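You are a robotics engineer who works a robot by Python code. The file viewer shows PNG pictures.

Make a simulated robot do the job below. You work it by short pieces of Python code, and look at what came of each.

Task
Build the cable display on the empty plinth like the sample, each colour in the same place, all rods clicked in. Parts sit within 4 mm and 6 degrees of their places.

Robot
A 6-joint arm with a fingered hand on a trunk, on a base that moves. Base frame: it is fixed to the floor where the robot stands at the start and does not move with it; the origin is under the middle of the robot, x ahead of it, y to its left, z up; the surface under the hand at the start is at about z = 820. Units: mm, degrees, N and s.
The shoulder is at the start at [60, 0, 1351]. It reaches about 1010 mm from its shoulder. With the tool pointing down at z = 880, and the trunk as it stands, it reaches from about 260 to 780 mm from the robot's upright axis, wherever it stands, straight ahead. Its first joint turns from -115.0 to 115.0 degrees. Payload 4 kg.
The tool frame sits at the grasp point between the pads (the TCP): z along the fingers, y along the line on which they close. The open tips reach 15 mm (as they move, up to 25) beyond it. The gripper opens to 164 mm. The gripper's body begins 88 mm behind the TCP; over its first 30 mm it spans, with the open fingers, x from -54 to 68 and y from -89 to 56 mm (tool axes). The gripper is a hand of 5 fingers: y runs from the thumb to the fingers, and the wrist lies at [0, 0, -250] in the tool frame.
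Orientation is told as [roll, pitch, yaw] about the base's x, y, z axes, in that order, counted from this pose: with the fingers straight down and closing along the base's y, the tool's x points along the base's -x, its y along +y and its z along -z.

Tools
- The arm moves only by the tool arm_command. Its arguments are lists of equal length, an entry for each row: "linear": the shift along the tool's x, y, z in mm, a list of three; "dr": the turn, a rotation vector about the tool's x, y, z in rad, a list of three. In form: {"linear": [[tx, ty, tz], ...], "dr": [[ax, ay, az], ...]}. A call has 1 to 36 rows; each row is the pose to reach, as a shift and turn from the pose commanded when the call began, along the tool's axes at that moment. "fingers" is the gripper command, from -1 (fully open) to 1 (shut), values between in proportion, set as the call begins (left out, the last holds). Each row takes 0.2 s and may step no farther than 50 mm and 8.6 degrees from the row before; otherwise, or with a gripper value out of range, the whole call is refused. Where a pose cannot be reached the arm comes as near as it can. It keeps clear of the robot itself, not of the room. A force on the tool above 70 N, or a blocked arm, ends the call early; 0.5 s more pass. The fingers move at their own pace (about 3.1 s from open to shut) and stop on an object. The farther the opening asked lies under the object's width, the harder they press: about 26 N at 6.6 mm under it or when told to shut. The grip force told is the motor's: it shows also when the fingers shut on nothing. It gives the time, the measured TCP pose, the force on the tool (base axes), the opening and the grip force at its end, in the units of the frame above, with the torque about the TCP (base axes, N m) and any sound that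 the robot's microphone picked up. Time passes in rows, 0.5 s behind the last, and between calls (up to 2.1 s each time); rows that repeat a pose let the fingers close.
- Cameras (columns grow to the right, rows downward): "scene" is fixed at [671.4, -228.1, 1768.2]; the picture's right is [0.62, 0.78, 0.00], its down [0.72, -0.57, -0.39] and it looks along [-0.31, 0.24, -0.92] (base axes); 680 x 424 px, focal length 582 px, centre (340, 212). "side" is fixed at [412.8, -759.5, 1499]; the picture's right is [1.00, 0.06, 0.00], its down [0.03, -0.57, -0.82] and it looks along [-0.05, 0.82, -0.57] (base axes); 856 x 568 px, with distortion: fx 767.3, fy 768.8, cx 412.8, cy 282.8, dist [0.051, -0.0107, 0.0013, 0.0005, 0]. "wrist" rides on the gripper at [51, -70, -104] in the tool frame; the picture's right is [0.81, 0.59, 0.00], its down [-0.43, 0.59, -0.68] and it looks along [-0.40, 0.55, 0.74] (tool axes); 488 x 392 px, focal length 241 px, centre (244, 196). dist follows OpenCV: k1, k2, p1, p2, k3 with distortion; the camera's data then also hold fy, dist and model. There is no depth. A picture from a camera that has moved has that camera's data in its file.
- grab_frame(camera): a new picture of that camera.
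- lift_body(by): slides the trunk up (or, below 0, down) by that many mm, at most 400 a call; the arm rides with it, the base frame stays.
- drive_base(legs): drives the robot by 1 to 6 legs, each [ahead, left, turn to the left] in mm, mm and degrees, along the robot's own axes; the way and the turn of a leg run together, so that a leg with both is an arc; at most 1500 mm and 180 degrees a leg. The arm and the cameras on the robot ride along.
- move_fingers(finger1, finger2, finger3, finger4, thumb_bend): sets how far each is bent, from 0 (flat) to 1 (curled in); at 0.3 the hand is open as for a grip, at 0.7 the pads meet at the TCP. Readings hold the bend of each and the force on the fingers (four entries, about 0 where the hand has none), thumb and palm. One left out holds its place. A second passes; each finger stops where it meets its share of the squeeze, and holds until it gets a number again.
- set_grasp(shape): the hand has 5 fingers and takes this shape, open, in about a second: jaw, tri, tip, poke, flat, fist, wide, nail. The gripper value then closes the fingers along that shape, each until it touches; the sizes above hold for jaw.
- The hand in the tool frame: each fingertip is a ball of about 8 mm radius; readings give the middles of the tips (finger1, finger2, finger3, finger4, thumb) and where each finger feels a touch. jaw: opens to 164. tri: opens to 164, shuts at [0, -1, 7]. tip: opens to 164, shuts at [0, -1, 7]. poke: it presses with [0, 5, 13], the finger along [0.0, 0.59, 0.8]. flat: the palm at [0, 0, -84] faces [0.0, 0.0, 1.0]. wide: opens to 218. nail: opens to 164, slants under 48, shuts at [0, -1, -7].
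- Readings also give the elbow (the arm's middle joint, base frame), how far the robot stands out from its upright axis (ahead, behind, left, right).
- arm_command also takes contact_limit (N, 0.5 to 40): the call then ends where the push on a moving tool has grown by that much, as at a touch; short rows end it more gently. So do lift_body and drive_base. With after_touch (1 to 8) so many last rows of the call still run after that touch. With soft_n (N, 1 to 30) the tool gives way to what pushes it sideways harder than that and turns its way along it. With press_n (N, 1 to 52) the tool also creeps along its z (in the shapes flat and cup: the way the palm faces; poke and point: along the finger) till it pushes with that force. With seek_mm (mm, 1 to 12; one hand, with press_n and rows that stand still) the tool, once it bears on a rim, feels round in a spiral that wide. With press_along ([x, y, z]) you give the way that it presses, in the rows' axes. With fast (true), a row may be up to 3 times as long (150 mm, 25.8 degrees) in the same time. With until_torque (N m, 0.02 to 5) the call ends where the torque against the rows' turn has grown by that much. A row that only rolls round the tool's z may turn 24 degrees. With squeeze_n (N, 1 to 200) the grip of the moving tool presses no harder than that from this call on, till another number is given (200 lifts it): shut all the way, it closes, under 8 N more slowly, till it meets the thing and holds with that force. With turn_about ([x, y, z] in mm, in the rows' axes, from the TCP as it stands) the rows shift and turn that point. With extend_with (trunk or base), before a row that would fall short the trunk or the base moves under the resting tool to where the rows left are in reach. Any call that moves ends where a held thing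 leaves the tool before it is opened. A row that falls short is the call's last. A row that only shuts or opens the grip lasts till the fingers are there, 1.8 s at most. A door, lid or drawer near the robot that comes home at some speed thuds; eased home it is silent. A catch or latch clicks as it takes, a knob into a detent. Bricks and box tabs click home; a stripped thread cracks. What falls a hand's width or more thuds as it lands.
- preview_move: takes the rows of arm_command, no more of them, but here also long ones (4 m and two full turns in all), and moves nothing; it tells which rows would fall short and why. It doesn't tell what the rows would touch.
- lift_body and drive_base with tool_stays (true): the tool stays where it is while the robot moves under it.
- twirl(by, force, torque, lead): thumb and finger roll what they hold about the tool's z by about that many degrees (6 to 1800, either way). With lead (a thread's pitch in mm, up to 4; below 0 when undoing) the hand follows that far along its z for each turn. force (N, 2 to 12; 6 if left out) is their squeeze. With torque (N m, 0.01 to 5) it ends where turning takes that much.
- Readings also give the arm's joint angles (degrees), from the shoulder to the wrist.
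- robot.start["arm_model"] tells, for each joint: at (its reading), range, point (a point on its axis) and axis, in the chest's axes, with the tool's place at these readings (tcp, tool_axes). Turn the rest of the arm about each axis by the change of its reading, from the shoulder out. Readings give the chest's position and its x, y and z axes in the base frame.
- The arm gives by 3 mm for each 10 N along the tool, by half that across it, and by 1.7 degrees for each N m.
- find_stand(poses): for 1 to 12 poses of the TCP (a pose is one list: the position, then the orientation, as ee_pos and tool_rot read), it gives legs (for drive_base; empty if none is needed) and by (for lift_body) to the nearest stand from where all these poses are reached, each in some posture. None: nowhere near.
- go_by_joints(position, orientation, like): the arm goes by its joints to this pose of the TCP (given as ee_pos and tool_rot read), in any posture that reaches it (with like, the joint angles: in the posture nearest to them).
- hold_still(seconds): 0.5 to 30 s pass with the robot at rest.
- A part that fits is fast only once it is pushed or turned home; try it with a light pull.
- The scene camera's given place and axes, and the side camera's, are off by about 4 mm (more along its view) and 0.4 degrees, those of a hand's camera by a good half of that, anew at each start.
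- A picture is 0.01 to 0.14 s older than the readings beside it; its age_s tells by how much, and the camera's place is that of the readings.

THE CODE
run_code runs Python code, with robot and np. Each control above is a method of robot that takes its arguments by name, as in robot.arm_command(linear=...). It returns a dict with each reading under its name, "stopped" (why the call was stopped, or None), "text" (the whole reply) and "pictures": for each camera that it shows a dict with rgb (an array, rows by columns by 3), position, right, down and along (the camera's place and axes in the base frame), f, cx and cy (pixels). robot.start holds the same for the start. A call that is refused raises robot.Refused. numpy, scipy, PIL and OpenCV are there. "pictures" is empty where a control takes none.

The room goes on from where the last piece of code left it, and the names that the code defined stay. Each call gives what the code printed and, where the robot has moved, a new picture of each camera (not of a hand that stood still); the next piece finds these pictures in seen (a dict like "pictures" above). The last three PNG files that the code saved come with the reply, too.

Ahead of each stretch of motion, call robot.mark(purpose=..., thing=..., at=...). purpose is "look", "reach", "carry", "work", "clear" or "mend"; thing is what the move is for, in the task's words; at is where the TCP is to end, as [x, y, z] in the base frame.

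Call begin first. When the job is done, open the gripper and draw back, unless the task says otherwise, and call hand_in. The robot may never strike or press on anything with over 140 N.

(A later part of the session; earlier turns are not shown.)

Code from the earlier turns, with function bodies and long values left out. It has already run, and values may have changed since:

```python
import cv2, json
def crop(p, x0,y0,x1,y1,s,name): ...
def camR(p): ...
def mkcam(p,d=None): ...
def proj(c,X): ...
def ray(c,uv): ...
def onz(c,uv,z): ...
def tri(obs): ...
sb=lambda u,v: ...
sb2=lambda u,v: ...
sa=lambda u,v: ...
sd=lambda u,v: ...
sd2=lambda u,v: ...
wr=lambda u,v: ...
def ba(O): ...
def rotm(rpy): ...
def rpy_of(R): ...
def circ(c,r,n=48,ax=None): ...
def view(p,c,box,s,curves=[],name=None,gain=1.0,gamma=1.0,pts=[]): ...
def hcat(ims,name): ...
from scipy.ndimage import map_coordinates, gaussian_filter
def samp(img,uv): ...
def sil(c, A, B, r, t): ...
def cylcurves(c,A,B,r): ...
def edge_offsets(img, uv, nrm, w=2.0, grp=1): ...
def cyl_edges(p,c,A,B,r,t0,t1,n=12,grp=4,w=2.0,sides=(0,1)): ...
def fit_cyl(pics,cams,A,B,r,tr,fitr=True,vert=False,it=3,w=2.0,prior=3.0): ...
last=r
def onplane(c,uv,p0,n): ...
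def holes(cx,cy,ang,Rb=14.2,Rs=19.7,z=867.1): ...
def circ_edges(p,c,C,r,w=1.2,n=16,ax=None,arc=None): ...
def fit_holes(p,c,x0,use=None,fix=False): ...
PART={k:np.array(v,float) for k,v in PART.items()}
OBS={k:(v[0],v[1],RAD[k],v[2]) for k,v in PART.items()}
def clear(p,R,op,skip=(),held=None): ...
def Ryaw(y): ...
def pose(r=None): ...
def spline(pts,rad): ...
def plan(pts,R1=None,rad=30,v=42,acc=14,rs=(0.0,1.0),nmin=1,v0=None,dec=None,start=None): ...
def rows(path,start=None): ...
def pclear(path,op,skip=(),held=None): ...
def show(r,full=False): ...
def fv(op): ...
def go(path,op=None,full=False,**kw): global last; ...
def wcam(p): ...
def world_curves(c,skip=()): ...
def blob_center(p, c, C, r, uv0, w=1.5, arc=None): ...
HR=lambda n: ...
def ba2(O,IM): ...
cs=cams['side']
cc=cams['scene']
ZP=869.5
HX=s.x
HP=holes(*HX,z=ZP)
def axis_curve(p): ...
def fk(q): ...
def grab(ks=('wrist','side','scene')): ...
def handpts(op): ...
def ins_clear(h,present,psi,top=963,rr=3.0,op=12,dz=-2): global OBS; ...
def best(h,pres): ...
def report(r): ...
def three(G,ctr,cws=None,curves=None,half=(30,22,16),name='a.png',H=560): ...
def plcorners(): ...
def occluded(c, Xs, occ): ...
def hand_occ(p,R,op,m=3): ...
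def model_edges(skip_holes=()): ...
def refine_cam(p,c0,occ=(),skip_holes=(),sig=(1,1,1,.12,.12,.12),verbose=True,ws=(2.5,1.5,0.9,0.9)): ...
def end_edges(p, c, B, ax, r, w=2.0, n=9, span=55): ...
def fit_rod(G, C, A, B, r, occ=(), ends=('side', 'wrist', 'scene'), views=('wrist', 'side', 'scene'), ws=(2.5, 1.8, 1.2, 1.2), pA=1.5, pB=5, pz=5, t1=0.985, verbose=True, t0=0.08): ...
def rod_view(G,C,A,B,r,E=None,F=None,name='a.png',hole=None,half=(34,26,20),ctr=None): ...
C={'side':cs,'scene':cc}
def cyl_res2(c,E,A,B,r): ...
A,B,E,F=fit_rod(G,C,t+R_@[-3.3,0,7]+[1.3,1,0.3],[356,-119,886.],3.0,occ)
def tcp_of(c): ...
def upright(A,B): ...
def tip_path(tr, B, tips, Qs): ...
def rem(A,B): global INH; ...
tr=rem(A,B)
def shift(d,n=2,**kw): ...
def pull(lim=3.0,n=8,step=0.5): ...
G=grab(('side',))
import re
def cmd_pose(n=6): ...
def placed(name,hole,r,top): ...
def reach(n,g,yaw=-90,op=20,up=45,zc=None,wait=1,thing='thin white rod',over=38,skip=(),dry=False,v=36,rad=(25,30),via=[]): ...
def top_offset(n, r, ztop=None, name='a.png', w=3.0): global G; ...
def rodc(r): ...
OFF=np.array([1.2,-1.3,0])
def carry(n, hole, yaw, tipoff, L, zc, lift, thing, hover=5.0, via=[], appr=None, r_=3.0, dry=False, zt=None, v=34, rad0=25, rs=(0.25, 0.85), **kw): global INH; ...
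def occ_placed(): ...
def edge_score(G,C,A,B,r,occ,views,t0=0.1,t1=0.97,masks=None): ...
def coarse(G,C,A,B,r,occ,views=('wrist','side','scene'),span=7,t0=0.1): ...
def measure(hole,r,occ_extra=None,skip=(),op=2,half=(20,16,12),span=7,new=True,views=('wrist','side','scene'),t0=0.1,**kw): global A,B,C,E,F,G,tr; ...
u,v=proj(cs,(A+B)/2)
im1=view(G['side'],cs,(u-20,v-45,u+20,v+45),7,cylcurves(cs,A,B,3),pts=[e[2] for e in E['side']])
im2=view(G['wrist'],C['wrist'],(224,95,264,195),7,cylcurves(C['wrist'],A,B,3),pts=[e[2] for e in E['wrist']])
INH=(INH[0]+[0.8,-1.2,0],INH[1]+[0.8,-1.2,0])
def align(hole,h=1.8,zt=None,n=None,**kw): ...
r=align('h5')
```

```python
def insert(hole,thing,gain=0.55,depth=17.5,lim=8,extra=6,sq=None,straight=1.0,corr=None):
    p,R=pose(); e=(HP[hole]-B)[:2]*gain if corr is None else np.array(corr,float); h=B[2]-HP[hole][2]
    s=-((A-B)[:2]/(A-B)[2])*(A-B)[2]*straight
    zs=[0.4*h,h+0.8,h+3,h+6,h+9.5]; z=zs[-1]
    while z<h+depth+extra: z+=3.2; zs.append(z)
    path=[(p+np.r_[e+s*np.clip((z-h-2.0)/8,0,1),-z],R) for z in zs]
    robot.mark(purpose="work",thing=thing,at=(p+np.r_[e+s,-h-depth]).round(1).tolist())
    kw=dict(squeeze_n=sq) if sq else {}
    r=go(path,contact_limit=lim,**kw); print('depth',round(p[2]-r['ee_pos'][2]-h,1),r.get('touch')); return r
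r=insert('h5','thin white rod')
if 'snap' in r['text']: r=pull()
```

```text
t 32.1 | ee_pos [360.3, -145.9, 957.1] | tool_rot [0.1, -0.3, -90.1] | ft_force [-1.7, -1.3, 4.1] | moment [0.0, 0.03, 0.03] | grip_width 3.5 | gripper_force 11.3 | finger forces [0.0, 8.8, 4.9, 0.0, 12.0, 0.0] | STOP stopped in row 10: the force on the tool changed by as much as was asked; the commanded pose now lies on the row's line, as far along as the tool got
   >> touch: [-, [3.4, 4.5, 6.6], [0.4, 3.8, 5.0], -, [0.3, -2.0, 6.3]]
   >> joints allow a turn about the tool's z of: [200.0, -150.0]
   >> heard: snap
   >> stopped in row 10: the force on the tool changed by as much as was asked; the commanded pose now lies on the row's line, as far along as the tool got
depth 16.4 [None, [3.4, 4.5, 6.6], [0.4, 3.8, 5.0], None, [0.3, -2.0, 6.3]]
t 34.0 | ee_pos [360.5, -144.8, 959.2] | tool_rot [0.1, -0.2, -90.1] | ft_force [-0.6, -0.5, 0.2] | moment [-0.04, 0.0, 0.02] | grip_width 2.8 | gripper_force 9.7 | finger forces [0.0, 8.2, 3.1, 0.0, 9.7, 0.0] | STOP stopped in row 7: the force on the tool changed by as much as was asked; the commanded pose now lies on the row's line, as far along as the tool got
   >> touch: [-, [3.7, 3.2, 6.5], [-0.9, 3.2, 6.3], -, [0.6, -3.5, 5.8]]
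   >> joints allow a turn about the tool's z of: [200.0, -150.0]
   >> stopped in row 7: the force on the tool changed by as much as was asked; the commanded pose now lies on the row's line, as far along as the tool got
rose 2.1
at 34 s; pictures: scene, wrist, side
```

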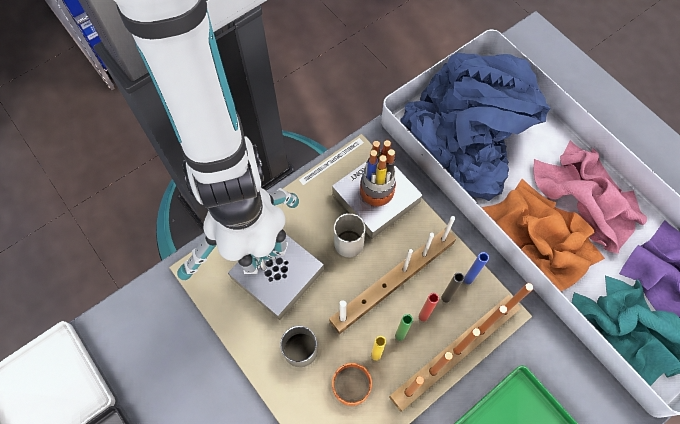

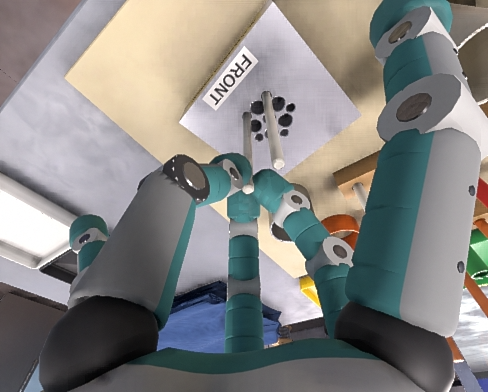

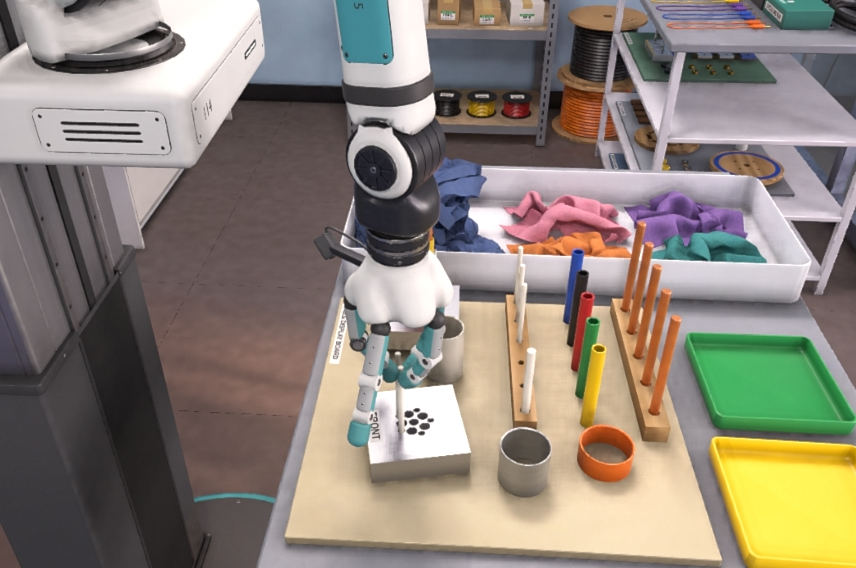

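```python
def pull(lim=3.0,step=0.7):
    p,R=pose(); f=max(0,last['ft_force'][2]); n=int(np.ceil((3.5+0.5*f)/step))
    r=go([(p+[0,0,step*(i+1)],R) for i in range(n)],contact_limit=lim+f); print('rose',round(r['ee_pos'][2]-p[2],2)); return r
r=pull()
```

```text
t 35.0 | ee_pos [360.3, -144.4, 959.3] | tool_rot [0.1, -0.3, -90.1] | ft_force [-0.1, -0.3, -1.7] | moment [0.02, 0.0, 0.02] | grip_width 3.2 | gripper_force 10.1 | finger forces [0.0, 8.3, 3.0, 0.0, 9.6, 0.0] | STOP stopped in row 2: the force on the tool changed by as much as was asked; the commanded pose now lies on the row's line, as far along as the tool got
   >> touch: [-, [3.5, 3.8, 6.0], [0.3, 2.7, 7.5], -, [0.6, -1.9, 5.8]]
   >> joints allow a turn about the tool's z of: [200.0, -150.0]
   >> stopped in row 2: the force on the tool changed by as much as was asked; the commanded pose now lies on the row's line, as far along as the tool got
rose 0.1
at 35 s; pictures: scene, wrist, side
```

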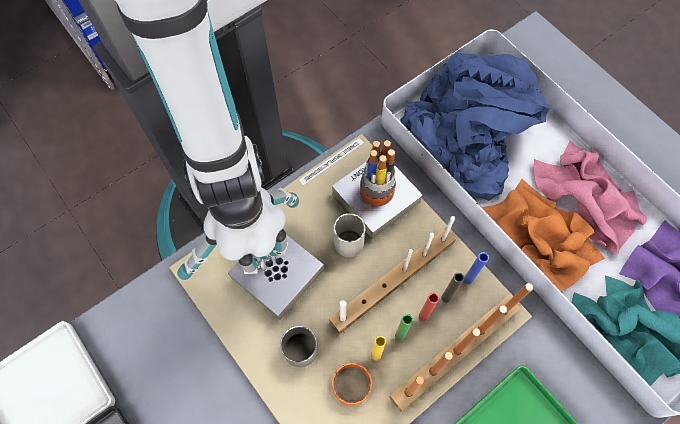

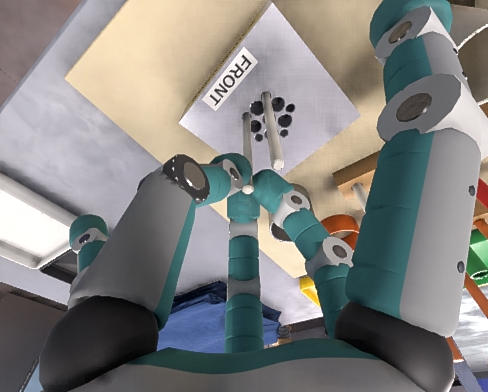

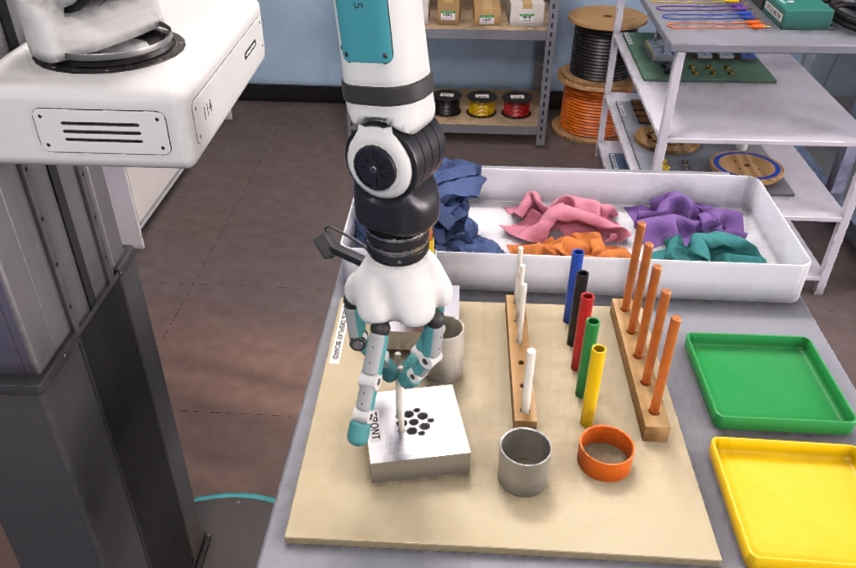

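```python
placed('w2','h5',3,963)
g=PART['w3']+OFF+[-0.3,0,-1.5]
r=reach('w3',g,op=18,via=[[478,-35,1000]],zc=1000)
d=top_offset('w3',2.4)
```

```text
rows 14 clear [(3.4, 'w2'), (20.1, 'w1'), (27.0, 'sample'), (40.8, 'sample'), (42.8, 'w4'), (24.1, 'w4'), (23.2, 'w4')]
t 39.0 | ee_pos [507.5, 35.0, 948.1] | tool_rot [0.0, 0.2, -90.1] | ft_force [0.1, 0.4, 0.6] | moment [-0.02, 0.0, 0.03] | grip_width 20.0 | gripper_force 0.1 | finger forces [0.1, 0.0, 0.1, 0.0, 0.0, 0.0]  
   >> joints allow a turn about the tool's z of: [170.0, -170.0]
fk [505.06  34.07 950.39] [-4.2, 45.6, 0.0, 115.5, 0.7, 18.9, 3.7] None
top at [503.76  34.41 950.7 ] r 3.21 tcp [507.61  33.28 948.57] offset (base) [-3.86  1.14  2.13]
at 39 s; pictures: scene, wrist, side, a.png
```

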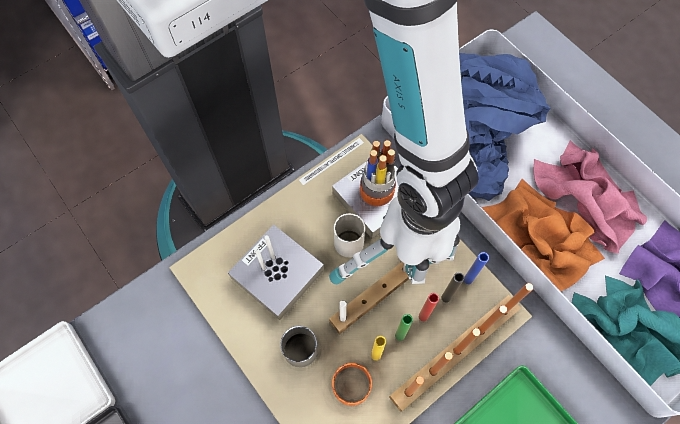

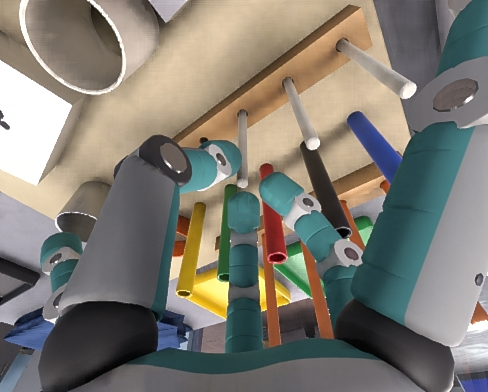

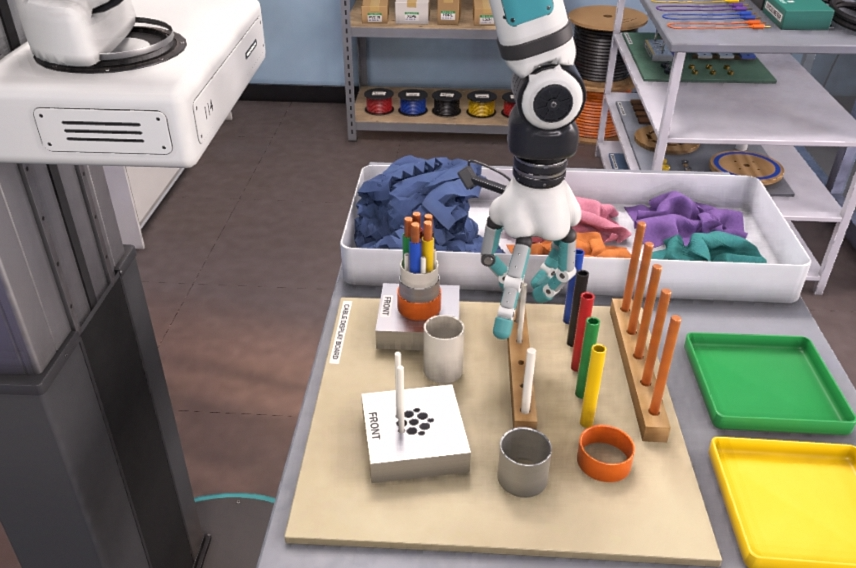

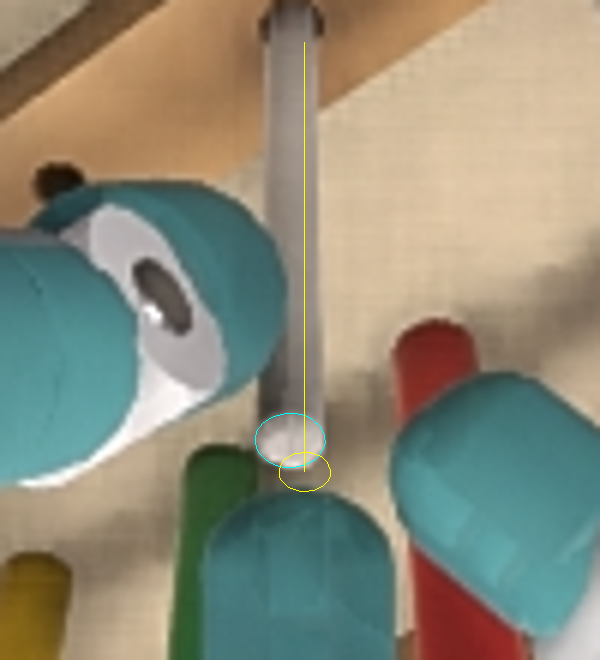

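```python
def centre_close(n,r_,d,tol=(1.0,1.8),sq=12,op=None,rtop=None,w=2.0):
    # d: offset of the part in base axes (yaw -90: x is the closing line)
    if abs(d[1])>tol[0] or abs(d[0])>tol[1]:
        c_=np.array([d[0]-np.sign(d[0])*min(0.8,0.35*abs(d[0])),d[1]-np.sign(d[1])*min(0.5,0.25*abs(d[1])),0])
        shift(c_,**({'op':op} if op else {})); d=top_offset(n,rtop or r_,w=w)
        if abs(d[1])>tol[0]*1.5 or abs(d[0])>tol[1]*1.4: print('still off'); return d,None
    r=go([pose()],op=0,squeeze_n=sq); print(r.get('touch')); return d,r
d,r=centre_close('w3',3.0,d)
```

```text
t 39.7 | ee_pos [502.0, 34.8, 948.5] | tool_rot [0.0, 0.2, -90.1] | ft_force [-0.4, 0.8, -0.9] | moment [0.03, 0.0, 0.01] | grip_width 20.0 | gripper_force 0.0 | finger forces [0.0, 0.0, 0.0, 0.0, 0.0, 0.1]  
   >> joints allow a turn about the tool's z of: [170.0, -170.0]
top at [504.64  34.65 950.7 ] r 3.32 tcp [502.94  33.82 949.68] offset (base) [1.7  0.82 1.02]
t 41.0 | ee_pos [502.3, 34.8, 948.5] | tool_rot [0.0, 0.2, -90.1] | ft_force [0.7, -0.3, -0.2] | moment [0.01, 0.02, 0.02] | grip_width 2.7 | gripper_force 12.1 | finger forces [0.0, 6.3, 5.7, 0.1, 9.8, 0.1]  
   >> mean force: [0.22, -0.08, 0.35]
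   >> touch: [-, [1.2, 2.0, 6.6], [-2.0, 2.5, 7.1], -, [-0.6, -4.2, 5.6]]
   >> joints allow a turn about the tool's z of: [170.0, -170.0]
[None, [1.2, 2.0, 6.6], [-2.0, 2.5, 7.1], None, [-0.6, -4.2, 5.6]]
at 41 s; pictures: scene, wrist, side, a.png
```

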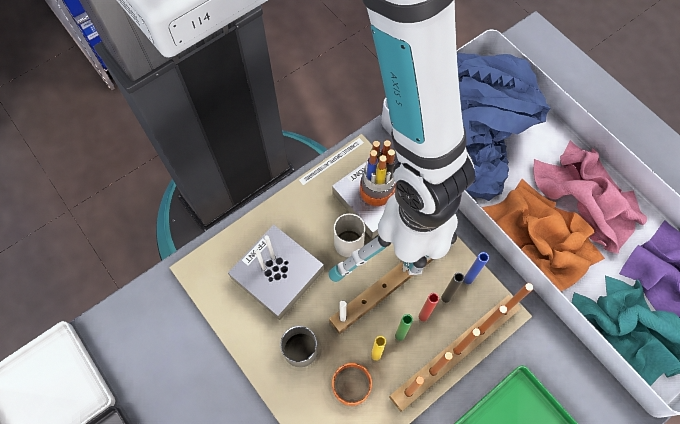

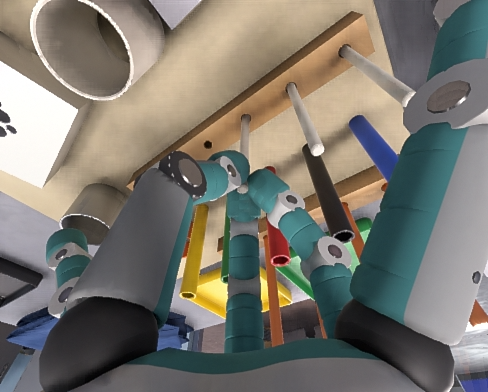

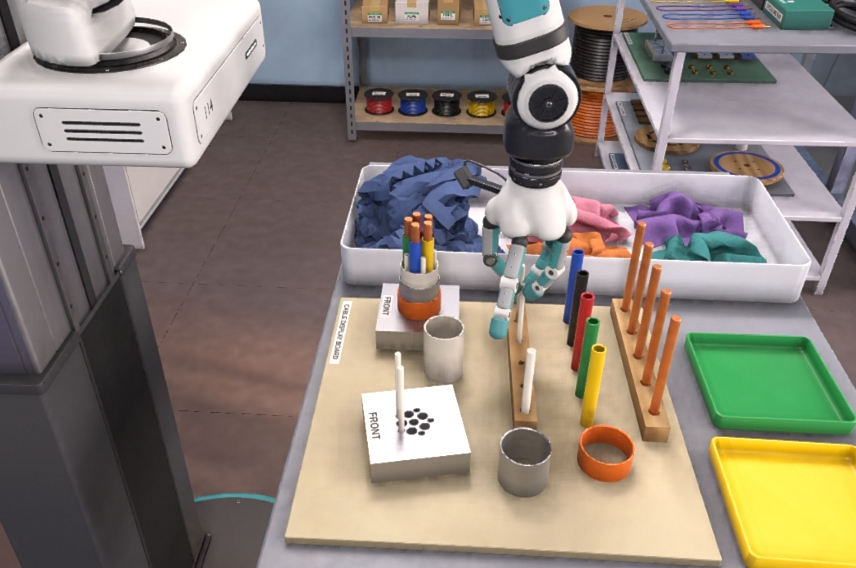

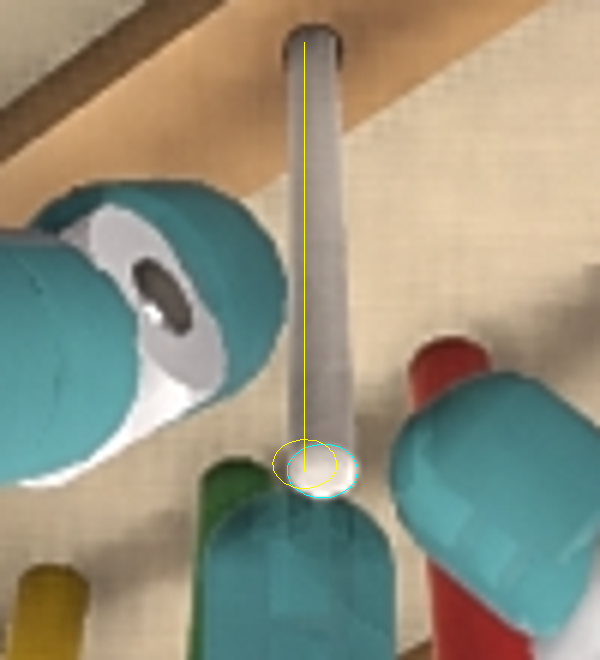

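```python
ERR=[]
def err():
    pc,Rc,e=cmd_pose(4); p,R=pose(); d_=p-pc; ERR.append((last['t'],d_,last['joint angles'])); print('meas-cmd',d_); return d_
e0=err()
r=carry('w3','h4',-47,d[:2],104.0,1000,58,'thin white rod',via=[[462,-60,1003]],appr=[14,-4],dry=True) if False else None
ob=dict(OBS)
carry('w3','h4',-47,d[:2],104.0,1000,58,'thin white rod',via=[[455,-55,1003]],appr=[14,-2],dry=True,rs=(0.3,0.9))
```

```text
meas-cmd [ 0.39  0.08 -0.4 ]
rows 17 clear [(23.5, 'w4'), (40.8, 'w4'), (30.6, 'sample'), (21.6, 'sample'), (57.7, 'w1'), (38.2, 'w2'), (23.8, 'w2'), (11.8, 'w2')]
at 41 s; pictures: scene, wrist, side
```

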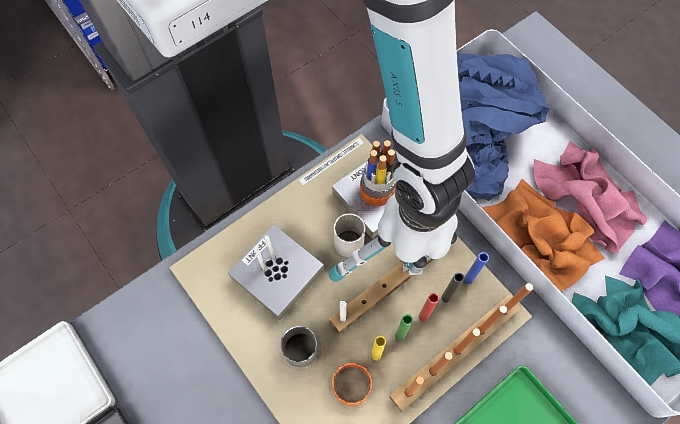

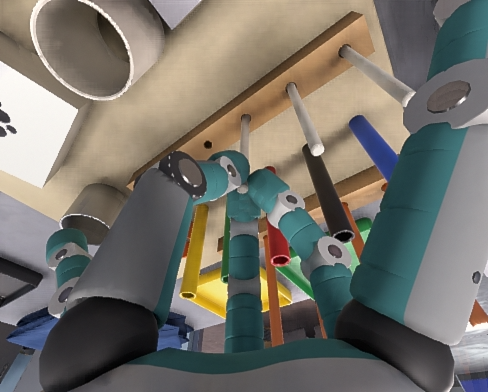

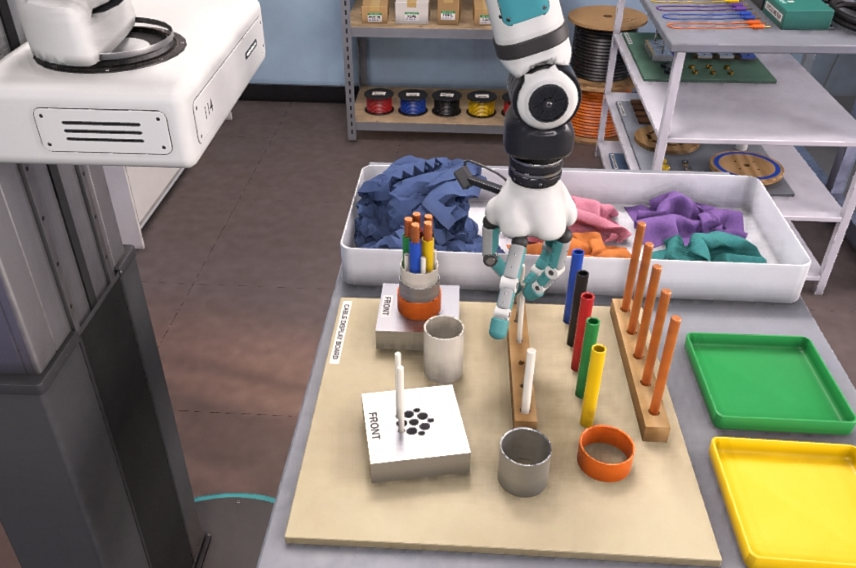

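```python
r=carry('w3','h4',-47,d[:2],104.0,1000,58,'thin white rod',via=[[455,-55,1003]],appr=[14,-2],rs=(0.3,0.9))
e1=err()
measure('h4',3.0,skip=('h1','h5'))
```

```text
rows 17 clear [(23.5, 'w4'), (40.8, 'w4'), (30.6, 'sample'), (21.6, 'sample'), (57.7, 'w1'), (38.2, 'w2'), (23.8, 'w2'), (11.8, 'w2')]
t 44.8 | ee_pos [386.0, -151.4, 979.0] | tool_rot [-0.2, 0.1, -46.9] | ft_force [1.5, 0.6, 0.8] | moment [0.02, -0.02, -0.04] | grip_width 3.7 | gripper_force 12.3 | finger forces [0.1, 5.8, 6.5, 0.0, 11.4, 0.1]  
   >> touch: [-, [1.1, 2.0, 6.2], [-3.4, 2.5, 6.9], -, [-0.2, -3.2, 5.5]]
   >> joints allow a turn about the tool's z of: [240.0, -100.0]
fk [ 382.63 -150.1   980.34] [24.9, 35.1, 0.0, 132.8, -0.4, 12.3, -67.6] [None, [1.1, 2.0, 6.2], [-3.4, 2.5, 6.9], None, [-0.2, -3.2, 5.5]]
meas-cmd [ 0.35 -1.72 -0.08]
cam fix [-0.56  0.8  -1.02  0.02  0.07  0.01] n 154 med 0.21
coarse [ 386.53 -150.33  972.19] [ 392.09 -153.59  875.19]
rod A [ 387.25 -151.08  972.19] B [ 391.61 -152.65  875.19] r {'wrist': 2.92, 'side': 3.07, 'scene': 3.02} {'wrist': (32, 0.07), 'side': (37, 0.07), 'scene': (23, 0.06)}
in hand [-1.99  0.45  7.  ] [ -6.28   2.96 103.99] tcp [ 385.6  -149.92  979.2 ] [ -0.24   0.1  -46.95]
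tip-hole [ 6.81 -6.48  5.69] lean [-2.57  0.93]
at 45 s; pictures: scene, wrist, side, a.png
```

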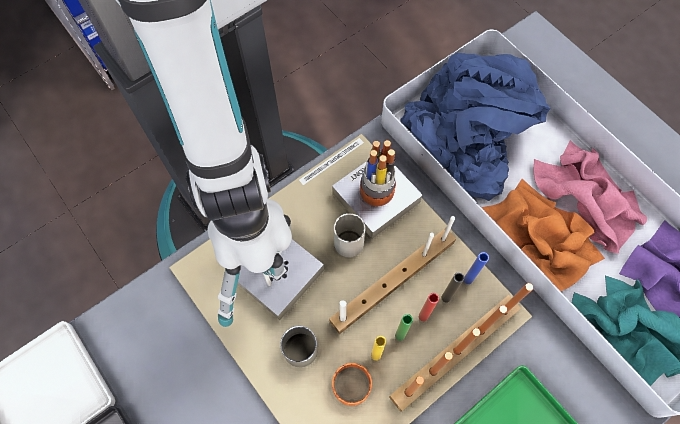

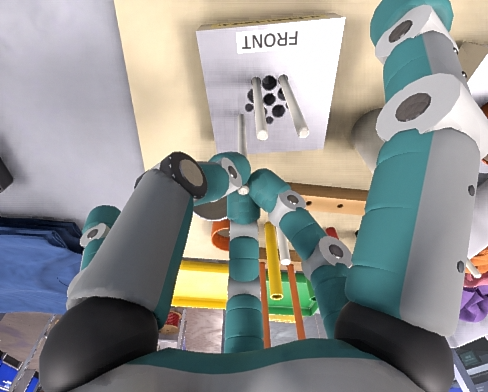

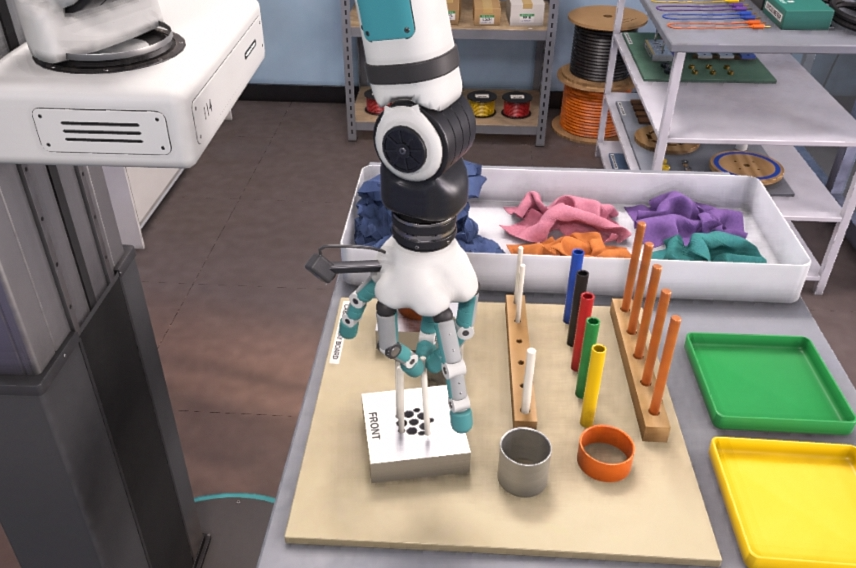

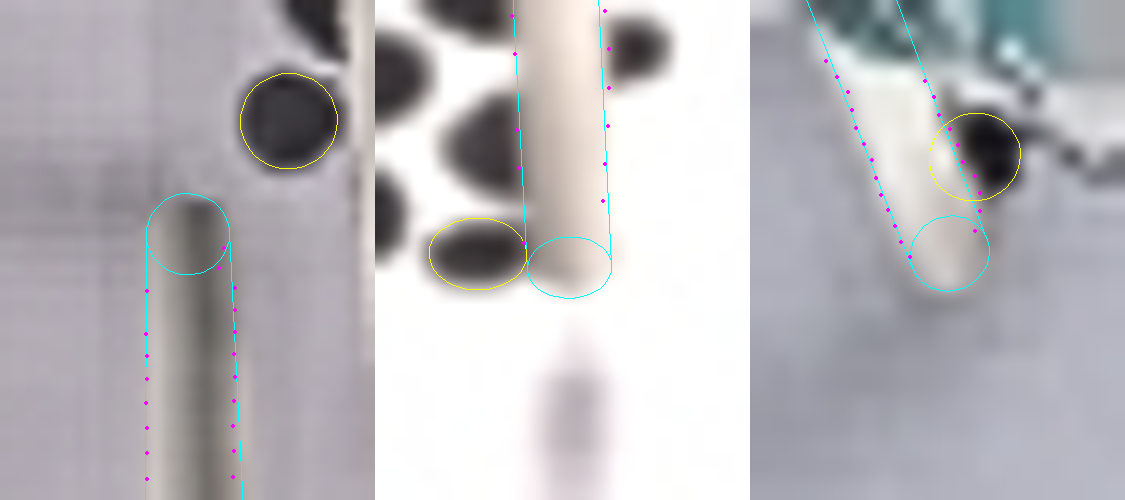

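```python
def align(hole,h=1.8,zt=None,n=None,k=0.8,steady=(0.5,0.0),**kw):
    d=HP[hole]+[0,0,h]-B
    if zt is not None: d[2]=zt+h-B[2]
    d[:2]+=k*(ERR[-1][1][:2]-np.array(steady)); print('command',d)
    p,R=pose(); n=n or (3 if np.linalg.norm(d)>4 else 2)
    us=np.arange(1,n+1)/n; ul=np.sin(us*np.pi/2)
    r=go([(p+[d[0]*a,d[1]*a,d[2]*b],R) for a,b in zip(ul,us)],**kw); err(); return r
r=align('h4')
measure('h4',3.0,skip=('h1','h5'),span=2)
```

```text
command [-6.93  5.1  -3.89]
t 45.7 | ee_pos [378.5, -145.6, 974.0] | tool_rot [-0.2, 0.2, -46.9] | ft_force [-0.2, 0.1, 0.3] | moment [0.0, -0.04, 0.0] | grip_width 3.7 | gripper_force 11.2 | finger forces [0.0, 5.7, 6.6, 0.0, 11.4, 0.0]  
   >> touch: [-, [2.3, 2.2, 6.0], [-3.2, 1.9, 7.2], -, [-1.0, -3.1, 6.1]]
   >> joints allow a turn about the tool's z of: [240.0, -100.0]
meas-cmd [-0.14 -1.03 -1.08]
cam fix [ 0.04  1.69 -0.66  0.    0.07  0.05] n 155 med 0.18
coarse [ 381.09 -144.92  967.79] [ 382.49 -145.05  870.78]
rod A [ 381.68 -147.07  967.79] B [ 382.5  -145.78  870.78] r {'wrist': 1.48, 'side': 2.8, 'scene': 3.01} {'wrist': (17, 0.07), 'side': (34, 0.11), 'scene': (22, 0.05)}
in hand [-3.93  0.12  7.  ] [ -3.65   2.01 103.99] tcp [ 378.93 -144.26  974.79] [ -0.24   0.06 -46.94]
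tip-hole [-2.3   0.38  1.28] lean [-0.49 -0.76]
at 46 s; pictures: scene, wrist, side, a.png
```

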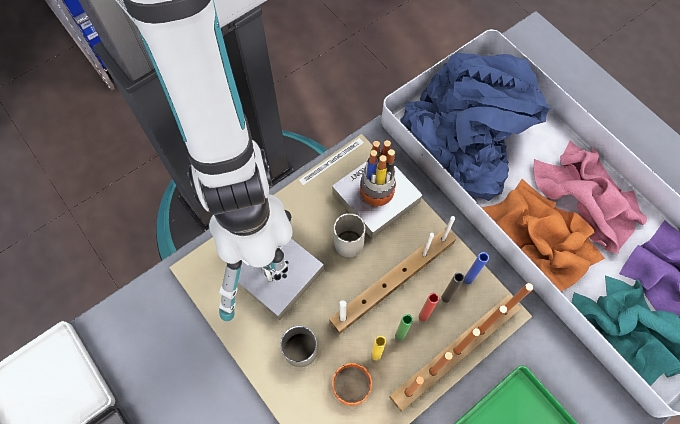

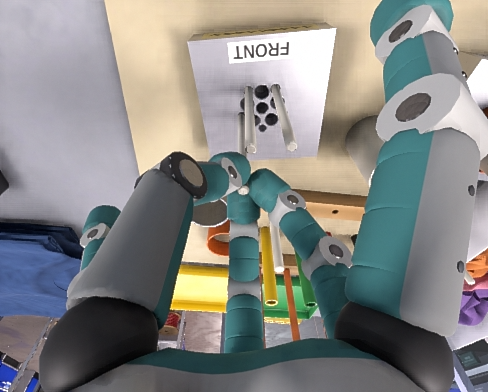

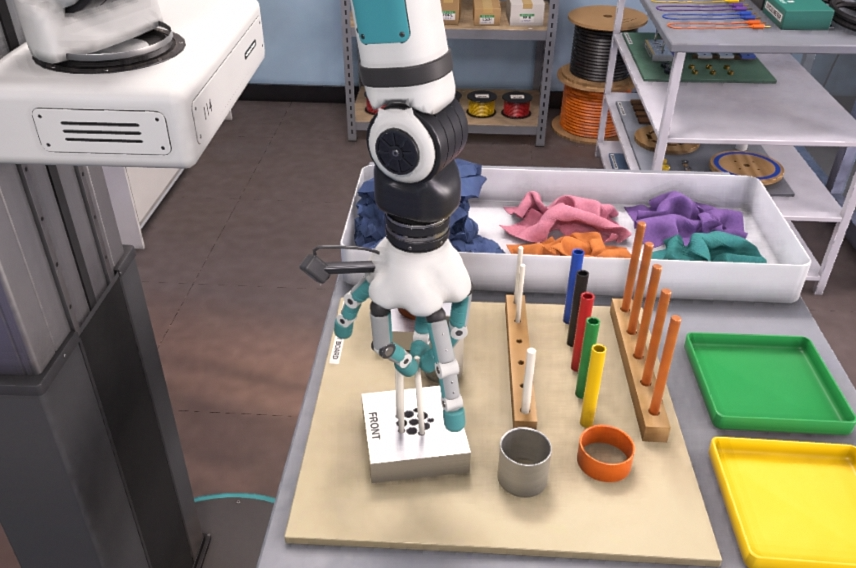

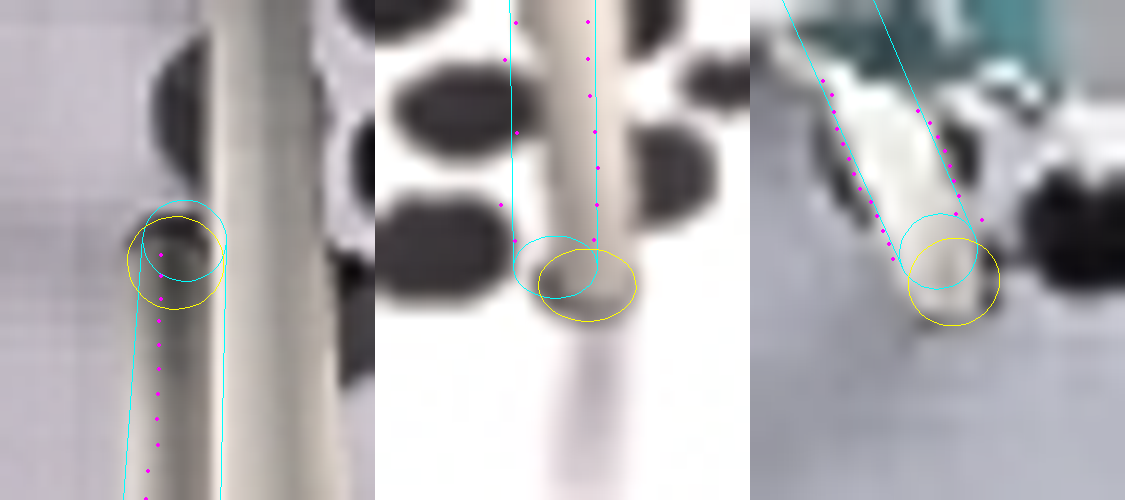

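```python
INH=(np.array([-1.99,0.45,7.]),np.array([-6.28,2.96,104.]))
measure('h4',3.0,skip=('h1','h5'),span=0,new=False,pA=0.7,pB=1.0,ws=(0.9,0.8))
```

```text
cam fix [ 0.04  1.69 -0.66  0.    0.07  0.05] n 155 med 0.18
rod A [ 380.55 -145.25  967.78] B [ 385.42 -147.11  870.77] r {'wrist': 2.94, 'side': 3.19, 'scene': 3.03} {'wrist': (12, 0.02), 'side': (34, 0.09), 'scene': (23, 0.04)}
in hand [-1.83  0.54  7.  ] [ -6.61   3.24 104.  ] tcp [ 378.93 -144.26  974.79] [ -0.24   0.06 -46.94]
tip-hole [ 0.61 -0.94  1.27] lean [-2.87  1.1 ]
at 46 s; pictures: a.png
```

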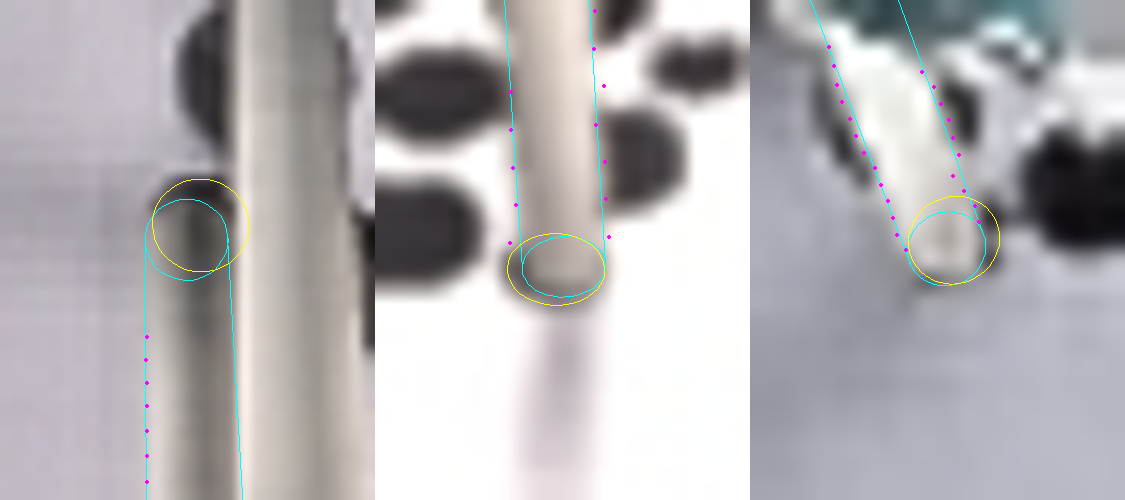

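```python
r=insert('h4','thin white rod',corr=(-0.6,0.4))
if 'snap' in r['text']: r=pull()
```

```text
t 48.1 | ee_pos [382.0, -146.9, 958.4] | tool_rot [-0.2, 0.2, -46.9] | ft_force [-0.4, 0.9, 3.5] | moment [0.01, 0.01, 0.0] | grip_width 2.9 | gripper_force 11.3 | finger forces [0.0, 6.0, 7.2, 0.0, 11.8, 0.1] | STOP stopped in row 10: the force on the tool changed by as much as was asked; the commanded pose now lies on the row's line, as far along as the tool got
   >> touch: [-, [2.1, 2.7, 7.4], [-2.9, 3.4, 7.0], -, [-1.8, -3.2, 6.0]]
   >> joints allow a turn about the tool's z of: [240.0, -100.0]
   >> heard: snap
   >> stopped in row 10: the force on the tool changed by as much as was asked; the commanded pose now lies on the row's line, as far along as the tool got
depth 14.3 [None, [2.1, 2.7, 7.4], [-2.9, 3.4, 7.0], None, [-1.8, -3.2, 6.0]]
t 50.2 | ee_pos [383.3, -146.0, 960.0] | tool_rot [-0.2, 0.2, -46.9] | ft_force [-0.4, 1.9, -2.2] | moment [-0.02, -0.03, 0.0] | grip_width 2.9 | gripper_force 11.9 | finger forces [0.0, 5.4, 6.3, 0.0, 10.6, 0.1] | STOP stopped in row 8: the force on the tool changed by as much as was asked; the commanded pose now lies on the row's line, as far along as the tool got
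   >> touch: [-, [1.3, 1.7, 7.3], [-2.5, 2.1, 6.5], -, [0.4, -3.2, 6.0]]
   >> joints allow a turn about the tool's z of: [240.0, -100.0]
   >> stopped in row 8: the force on the tool changed by as much as was asked; the commanded pose now lies on the row's line, as far along as the tool got
rose 1.6
at 50 s; pictures: scene, wrist, side
```

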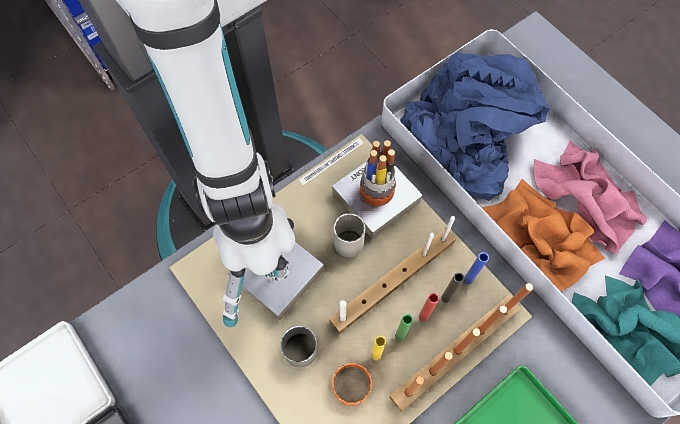

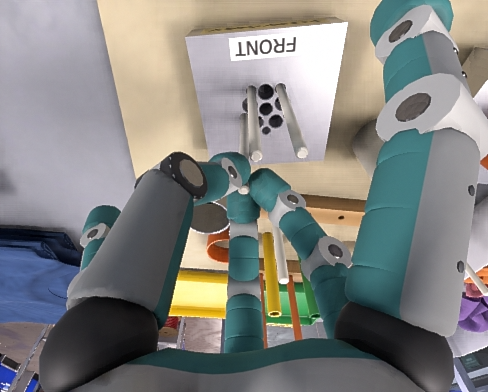

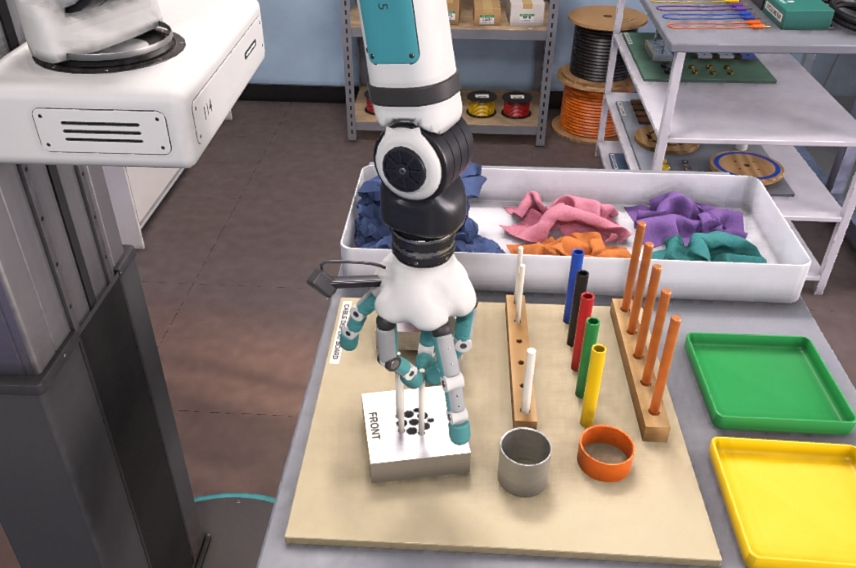

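```python
def mpose(r=None):
    r=r or last
    return np.array(r['ee_pos'],float),rotm(r['tool_rot'])
_cmd={}
def pose(r=None):
    if r is not None: return mpose(r)
    if _cmd.get('t')!=last['t']:
        tips=np.array(last['fingertips'],float); rng=np.random.default_rng(1); p,R=mpose(); o=[]
        for i in range(4):
            d=rng.uniform(-2,2,3); t_=robot.preview_move(linear=[d.tolist()],dr=[[0,0,0]])['text']
            w=np.array(json.loads(re.search(r'\(base frame\): (\[\[.*?\]\])',t_).group(1))); o.append((w-(tips+d)@R.T).mean(0))
        _cmd.update(t=last['t'],p=np.mean(o,0),R=R)
    return _cmd['p'].copy(),_cmd['R'].copy()
def err():
    d_=mpose()[0]-pose()[0]; ERR.append((last['t'],d_)); print('cmd',pose()[0],'meas-cmd',d_); return d_
OFF=np.zeros(3)
placed('w3','h4',3,963)
g=PART['w4']+[-0.7,-0.2,-2.3]
r=reach('w4',g,op=16,via=[[487,-20,1000]],zc=1000); err()
d=top_offset('w4',3.0,ztop=950.7)
```

```text
rows 16 clear [(2.7, 'w3'), (20.0, 'w3'), (52.9, 'w0'), (14.1, 'sample'), (56.4, 'w0'), (38.2, 'w5'), (22.3, 'bin7'), (11.0, 'bin7')]
t 54.5 | ee_pos [504.0, 76.1, 950.7] | tool_rot [0.1, -0.1, -89.8] | ft_force [0.5, 0.4, 0.2] | moment [-0.01, 0.03, 0.02] | grip_width 17.7 | gripper_force 0.1 | finger forces [0.1, 0.0, 0.0, 0.1, 0.1, 0.0]  
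   >> joints allow a turn about the tool's z of: [160.0, -180.0]
fk [502.23  74.32 952.23] [-9.5, 45.4, 0.0, 115.4, -0.1, 19.0, 9.5] None
cmd [503.61  75.98 949.96] meas-cmd [0.39 0.12 0.74]
top at [504.65  77.37 950.7 ] r 3.3 tcp [504.96  74.41 951.34] offset (base) [-0.31  2.96 -0.64]
at 55 s; pictures: scene, wrist, side, a.png
```

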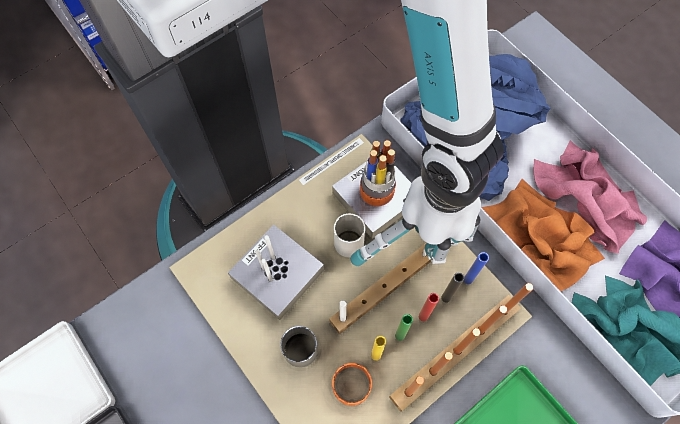

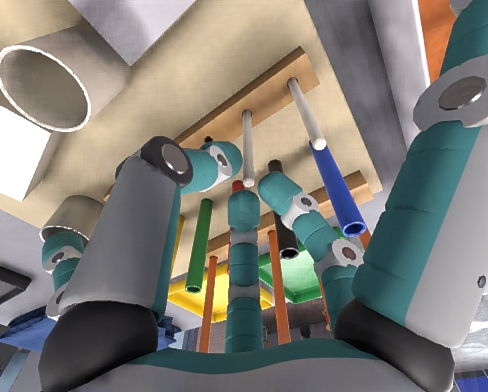

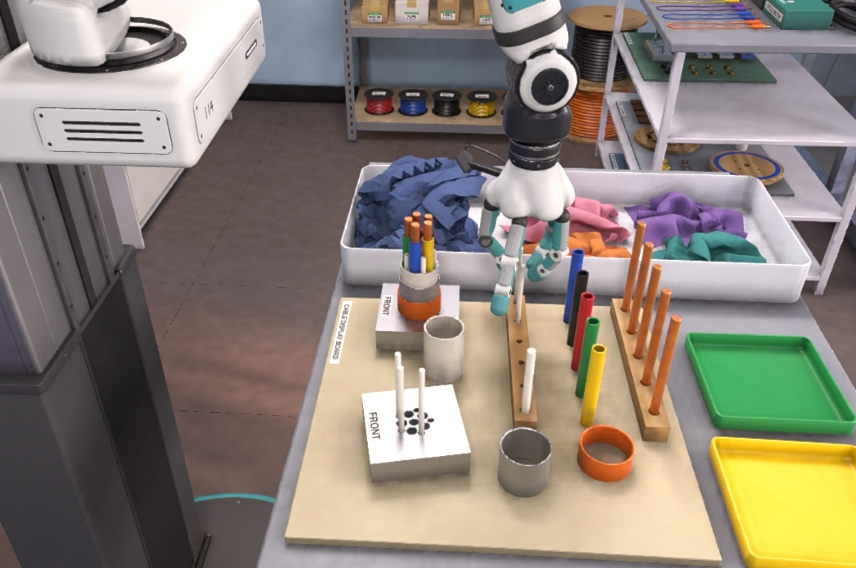

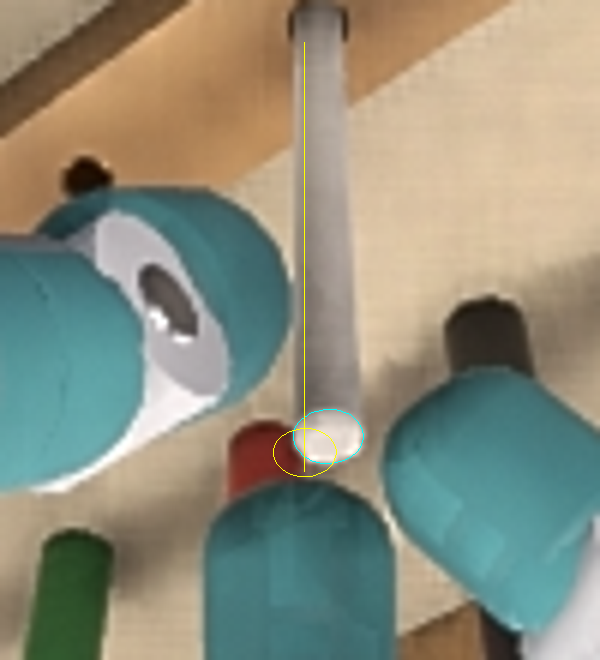

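```python
PART['w4'][2]=950.7
shift([0.2,2.3,-1.6]); err()
d=top_offset('w4',3.2,w=2.0)
if abs(d[1])<1.5 and abs(d[0])<2.4:
    r=go([pose()],op=0,squeeze_n=12)
```

```text
t 55.2 | ee_pos [505.0, 79.0, 949.8] | tool_rot [0.1, -0.1, -89.8] | ft_force [-0.7, 0.8, 0.6] | moment [-0.02, -0.01, -0.03] | grip_width 17.7 | gripper_force 0.0 | finger forces [0.0, 0.0, 0.0, 0.0, 0.1, 0.0]  
   >> joints allow a turn about the tool's z of: [160.0, -180.0]
cmd [503.86  78.33 948.31] meas-cmd [1.14 0.67 1.49]
top at [504.39  76.7  950.7 ] r 2.62 tcp [503.18  77.73 950.64] offset (base) [ 1.21 -1.03  0.06]
t 56.7 | ee_pos [504.7, 78.4, 948.8] | tool_rot [0.1, -0.1, -89.8] | ft_force [0.0, 0.3, -0.9] | moment [-0.01, 0.01, -0.02] | grip_width 2.8 | gripper_force 11.8 | finger forces [0.0, 6.1, 7.2, 0.0, 11.0, 0.0]  
   >> mean force: [0.26, -0.13, 0.47]
   >> touch: [-, [2.4, 1.3, 5.8], [-1.9, 1.3, 6.7], -, [-1.0, -4.3, 5.3]]
   >> joints allow a turn about the tool's z of: [160.0, -180.0]
at 57 s; pictures: scene, wrist, side, a.png
```

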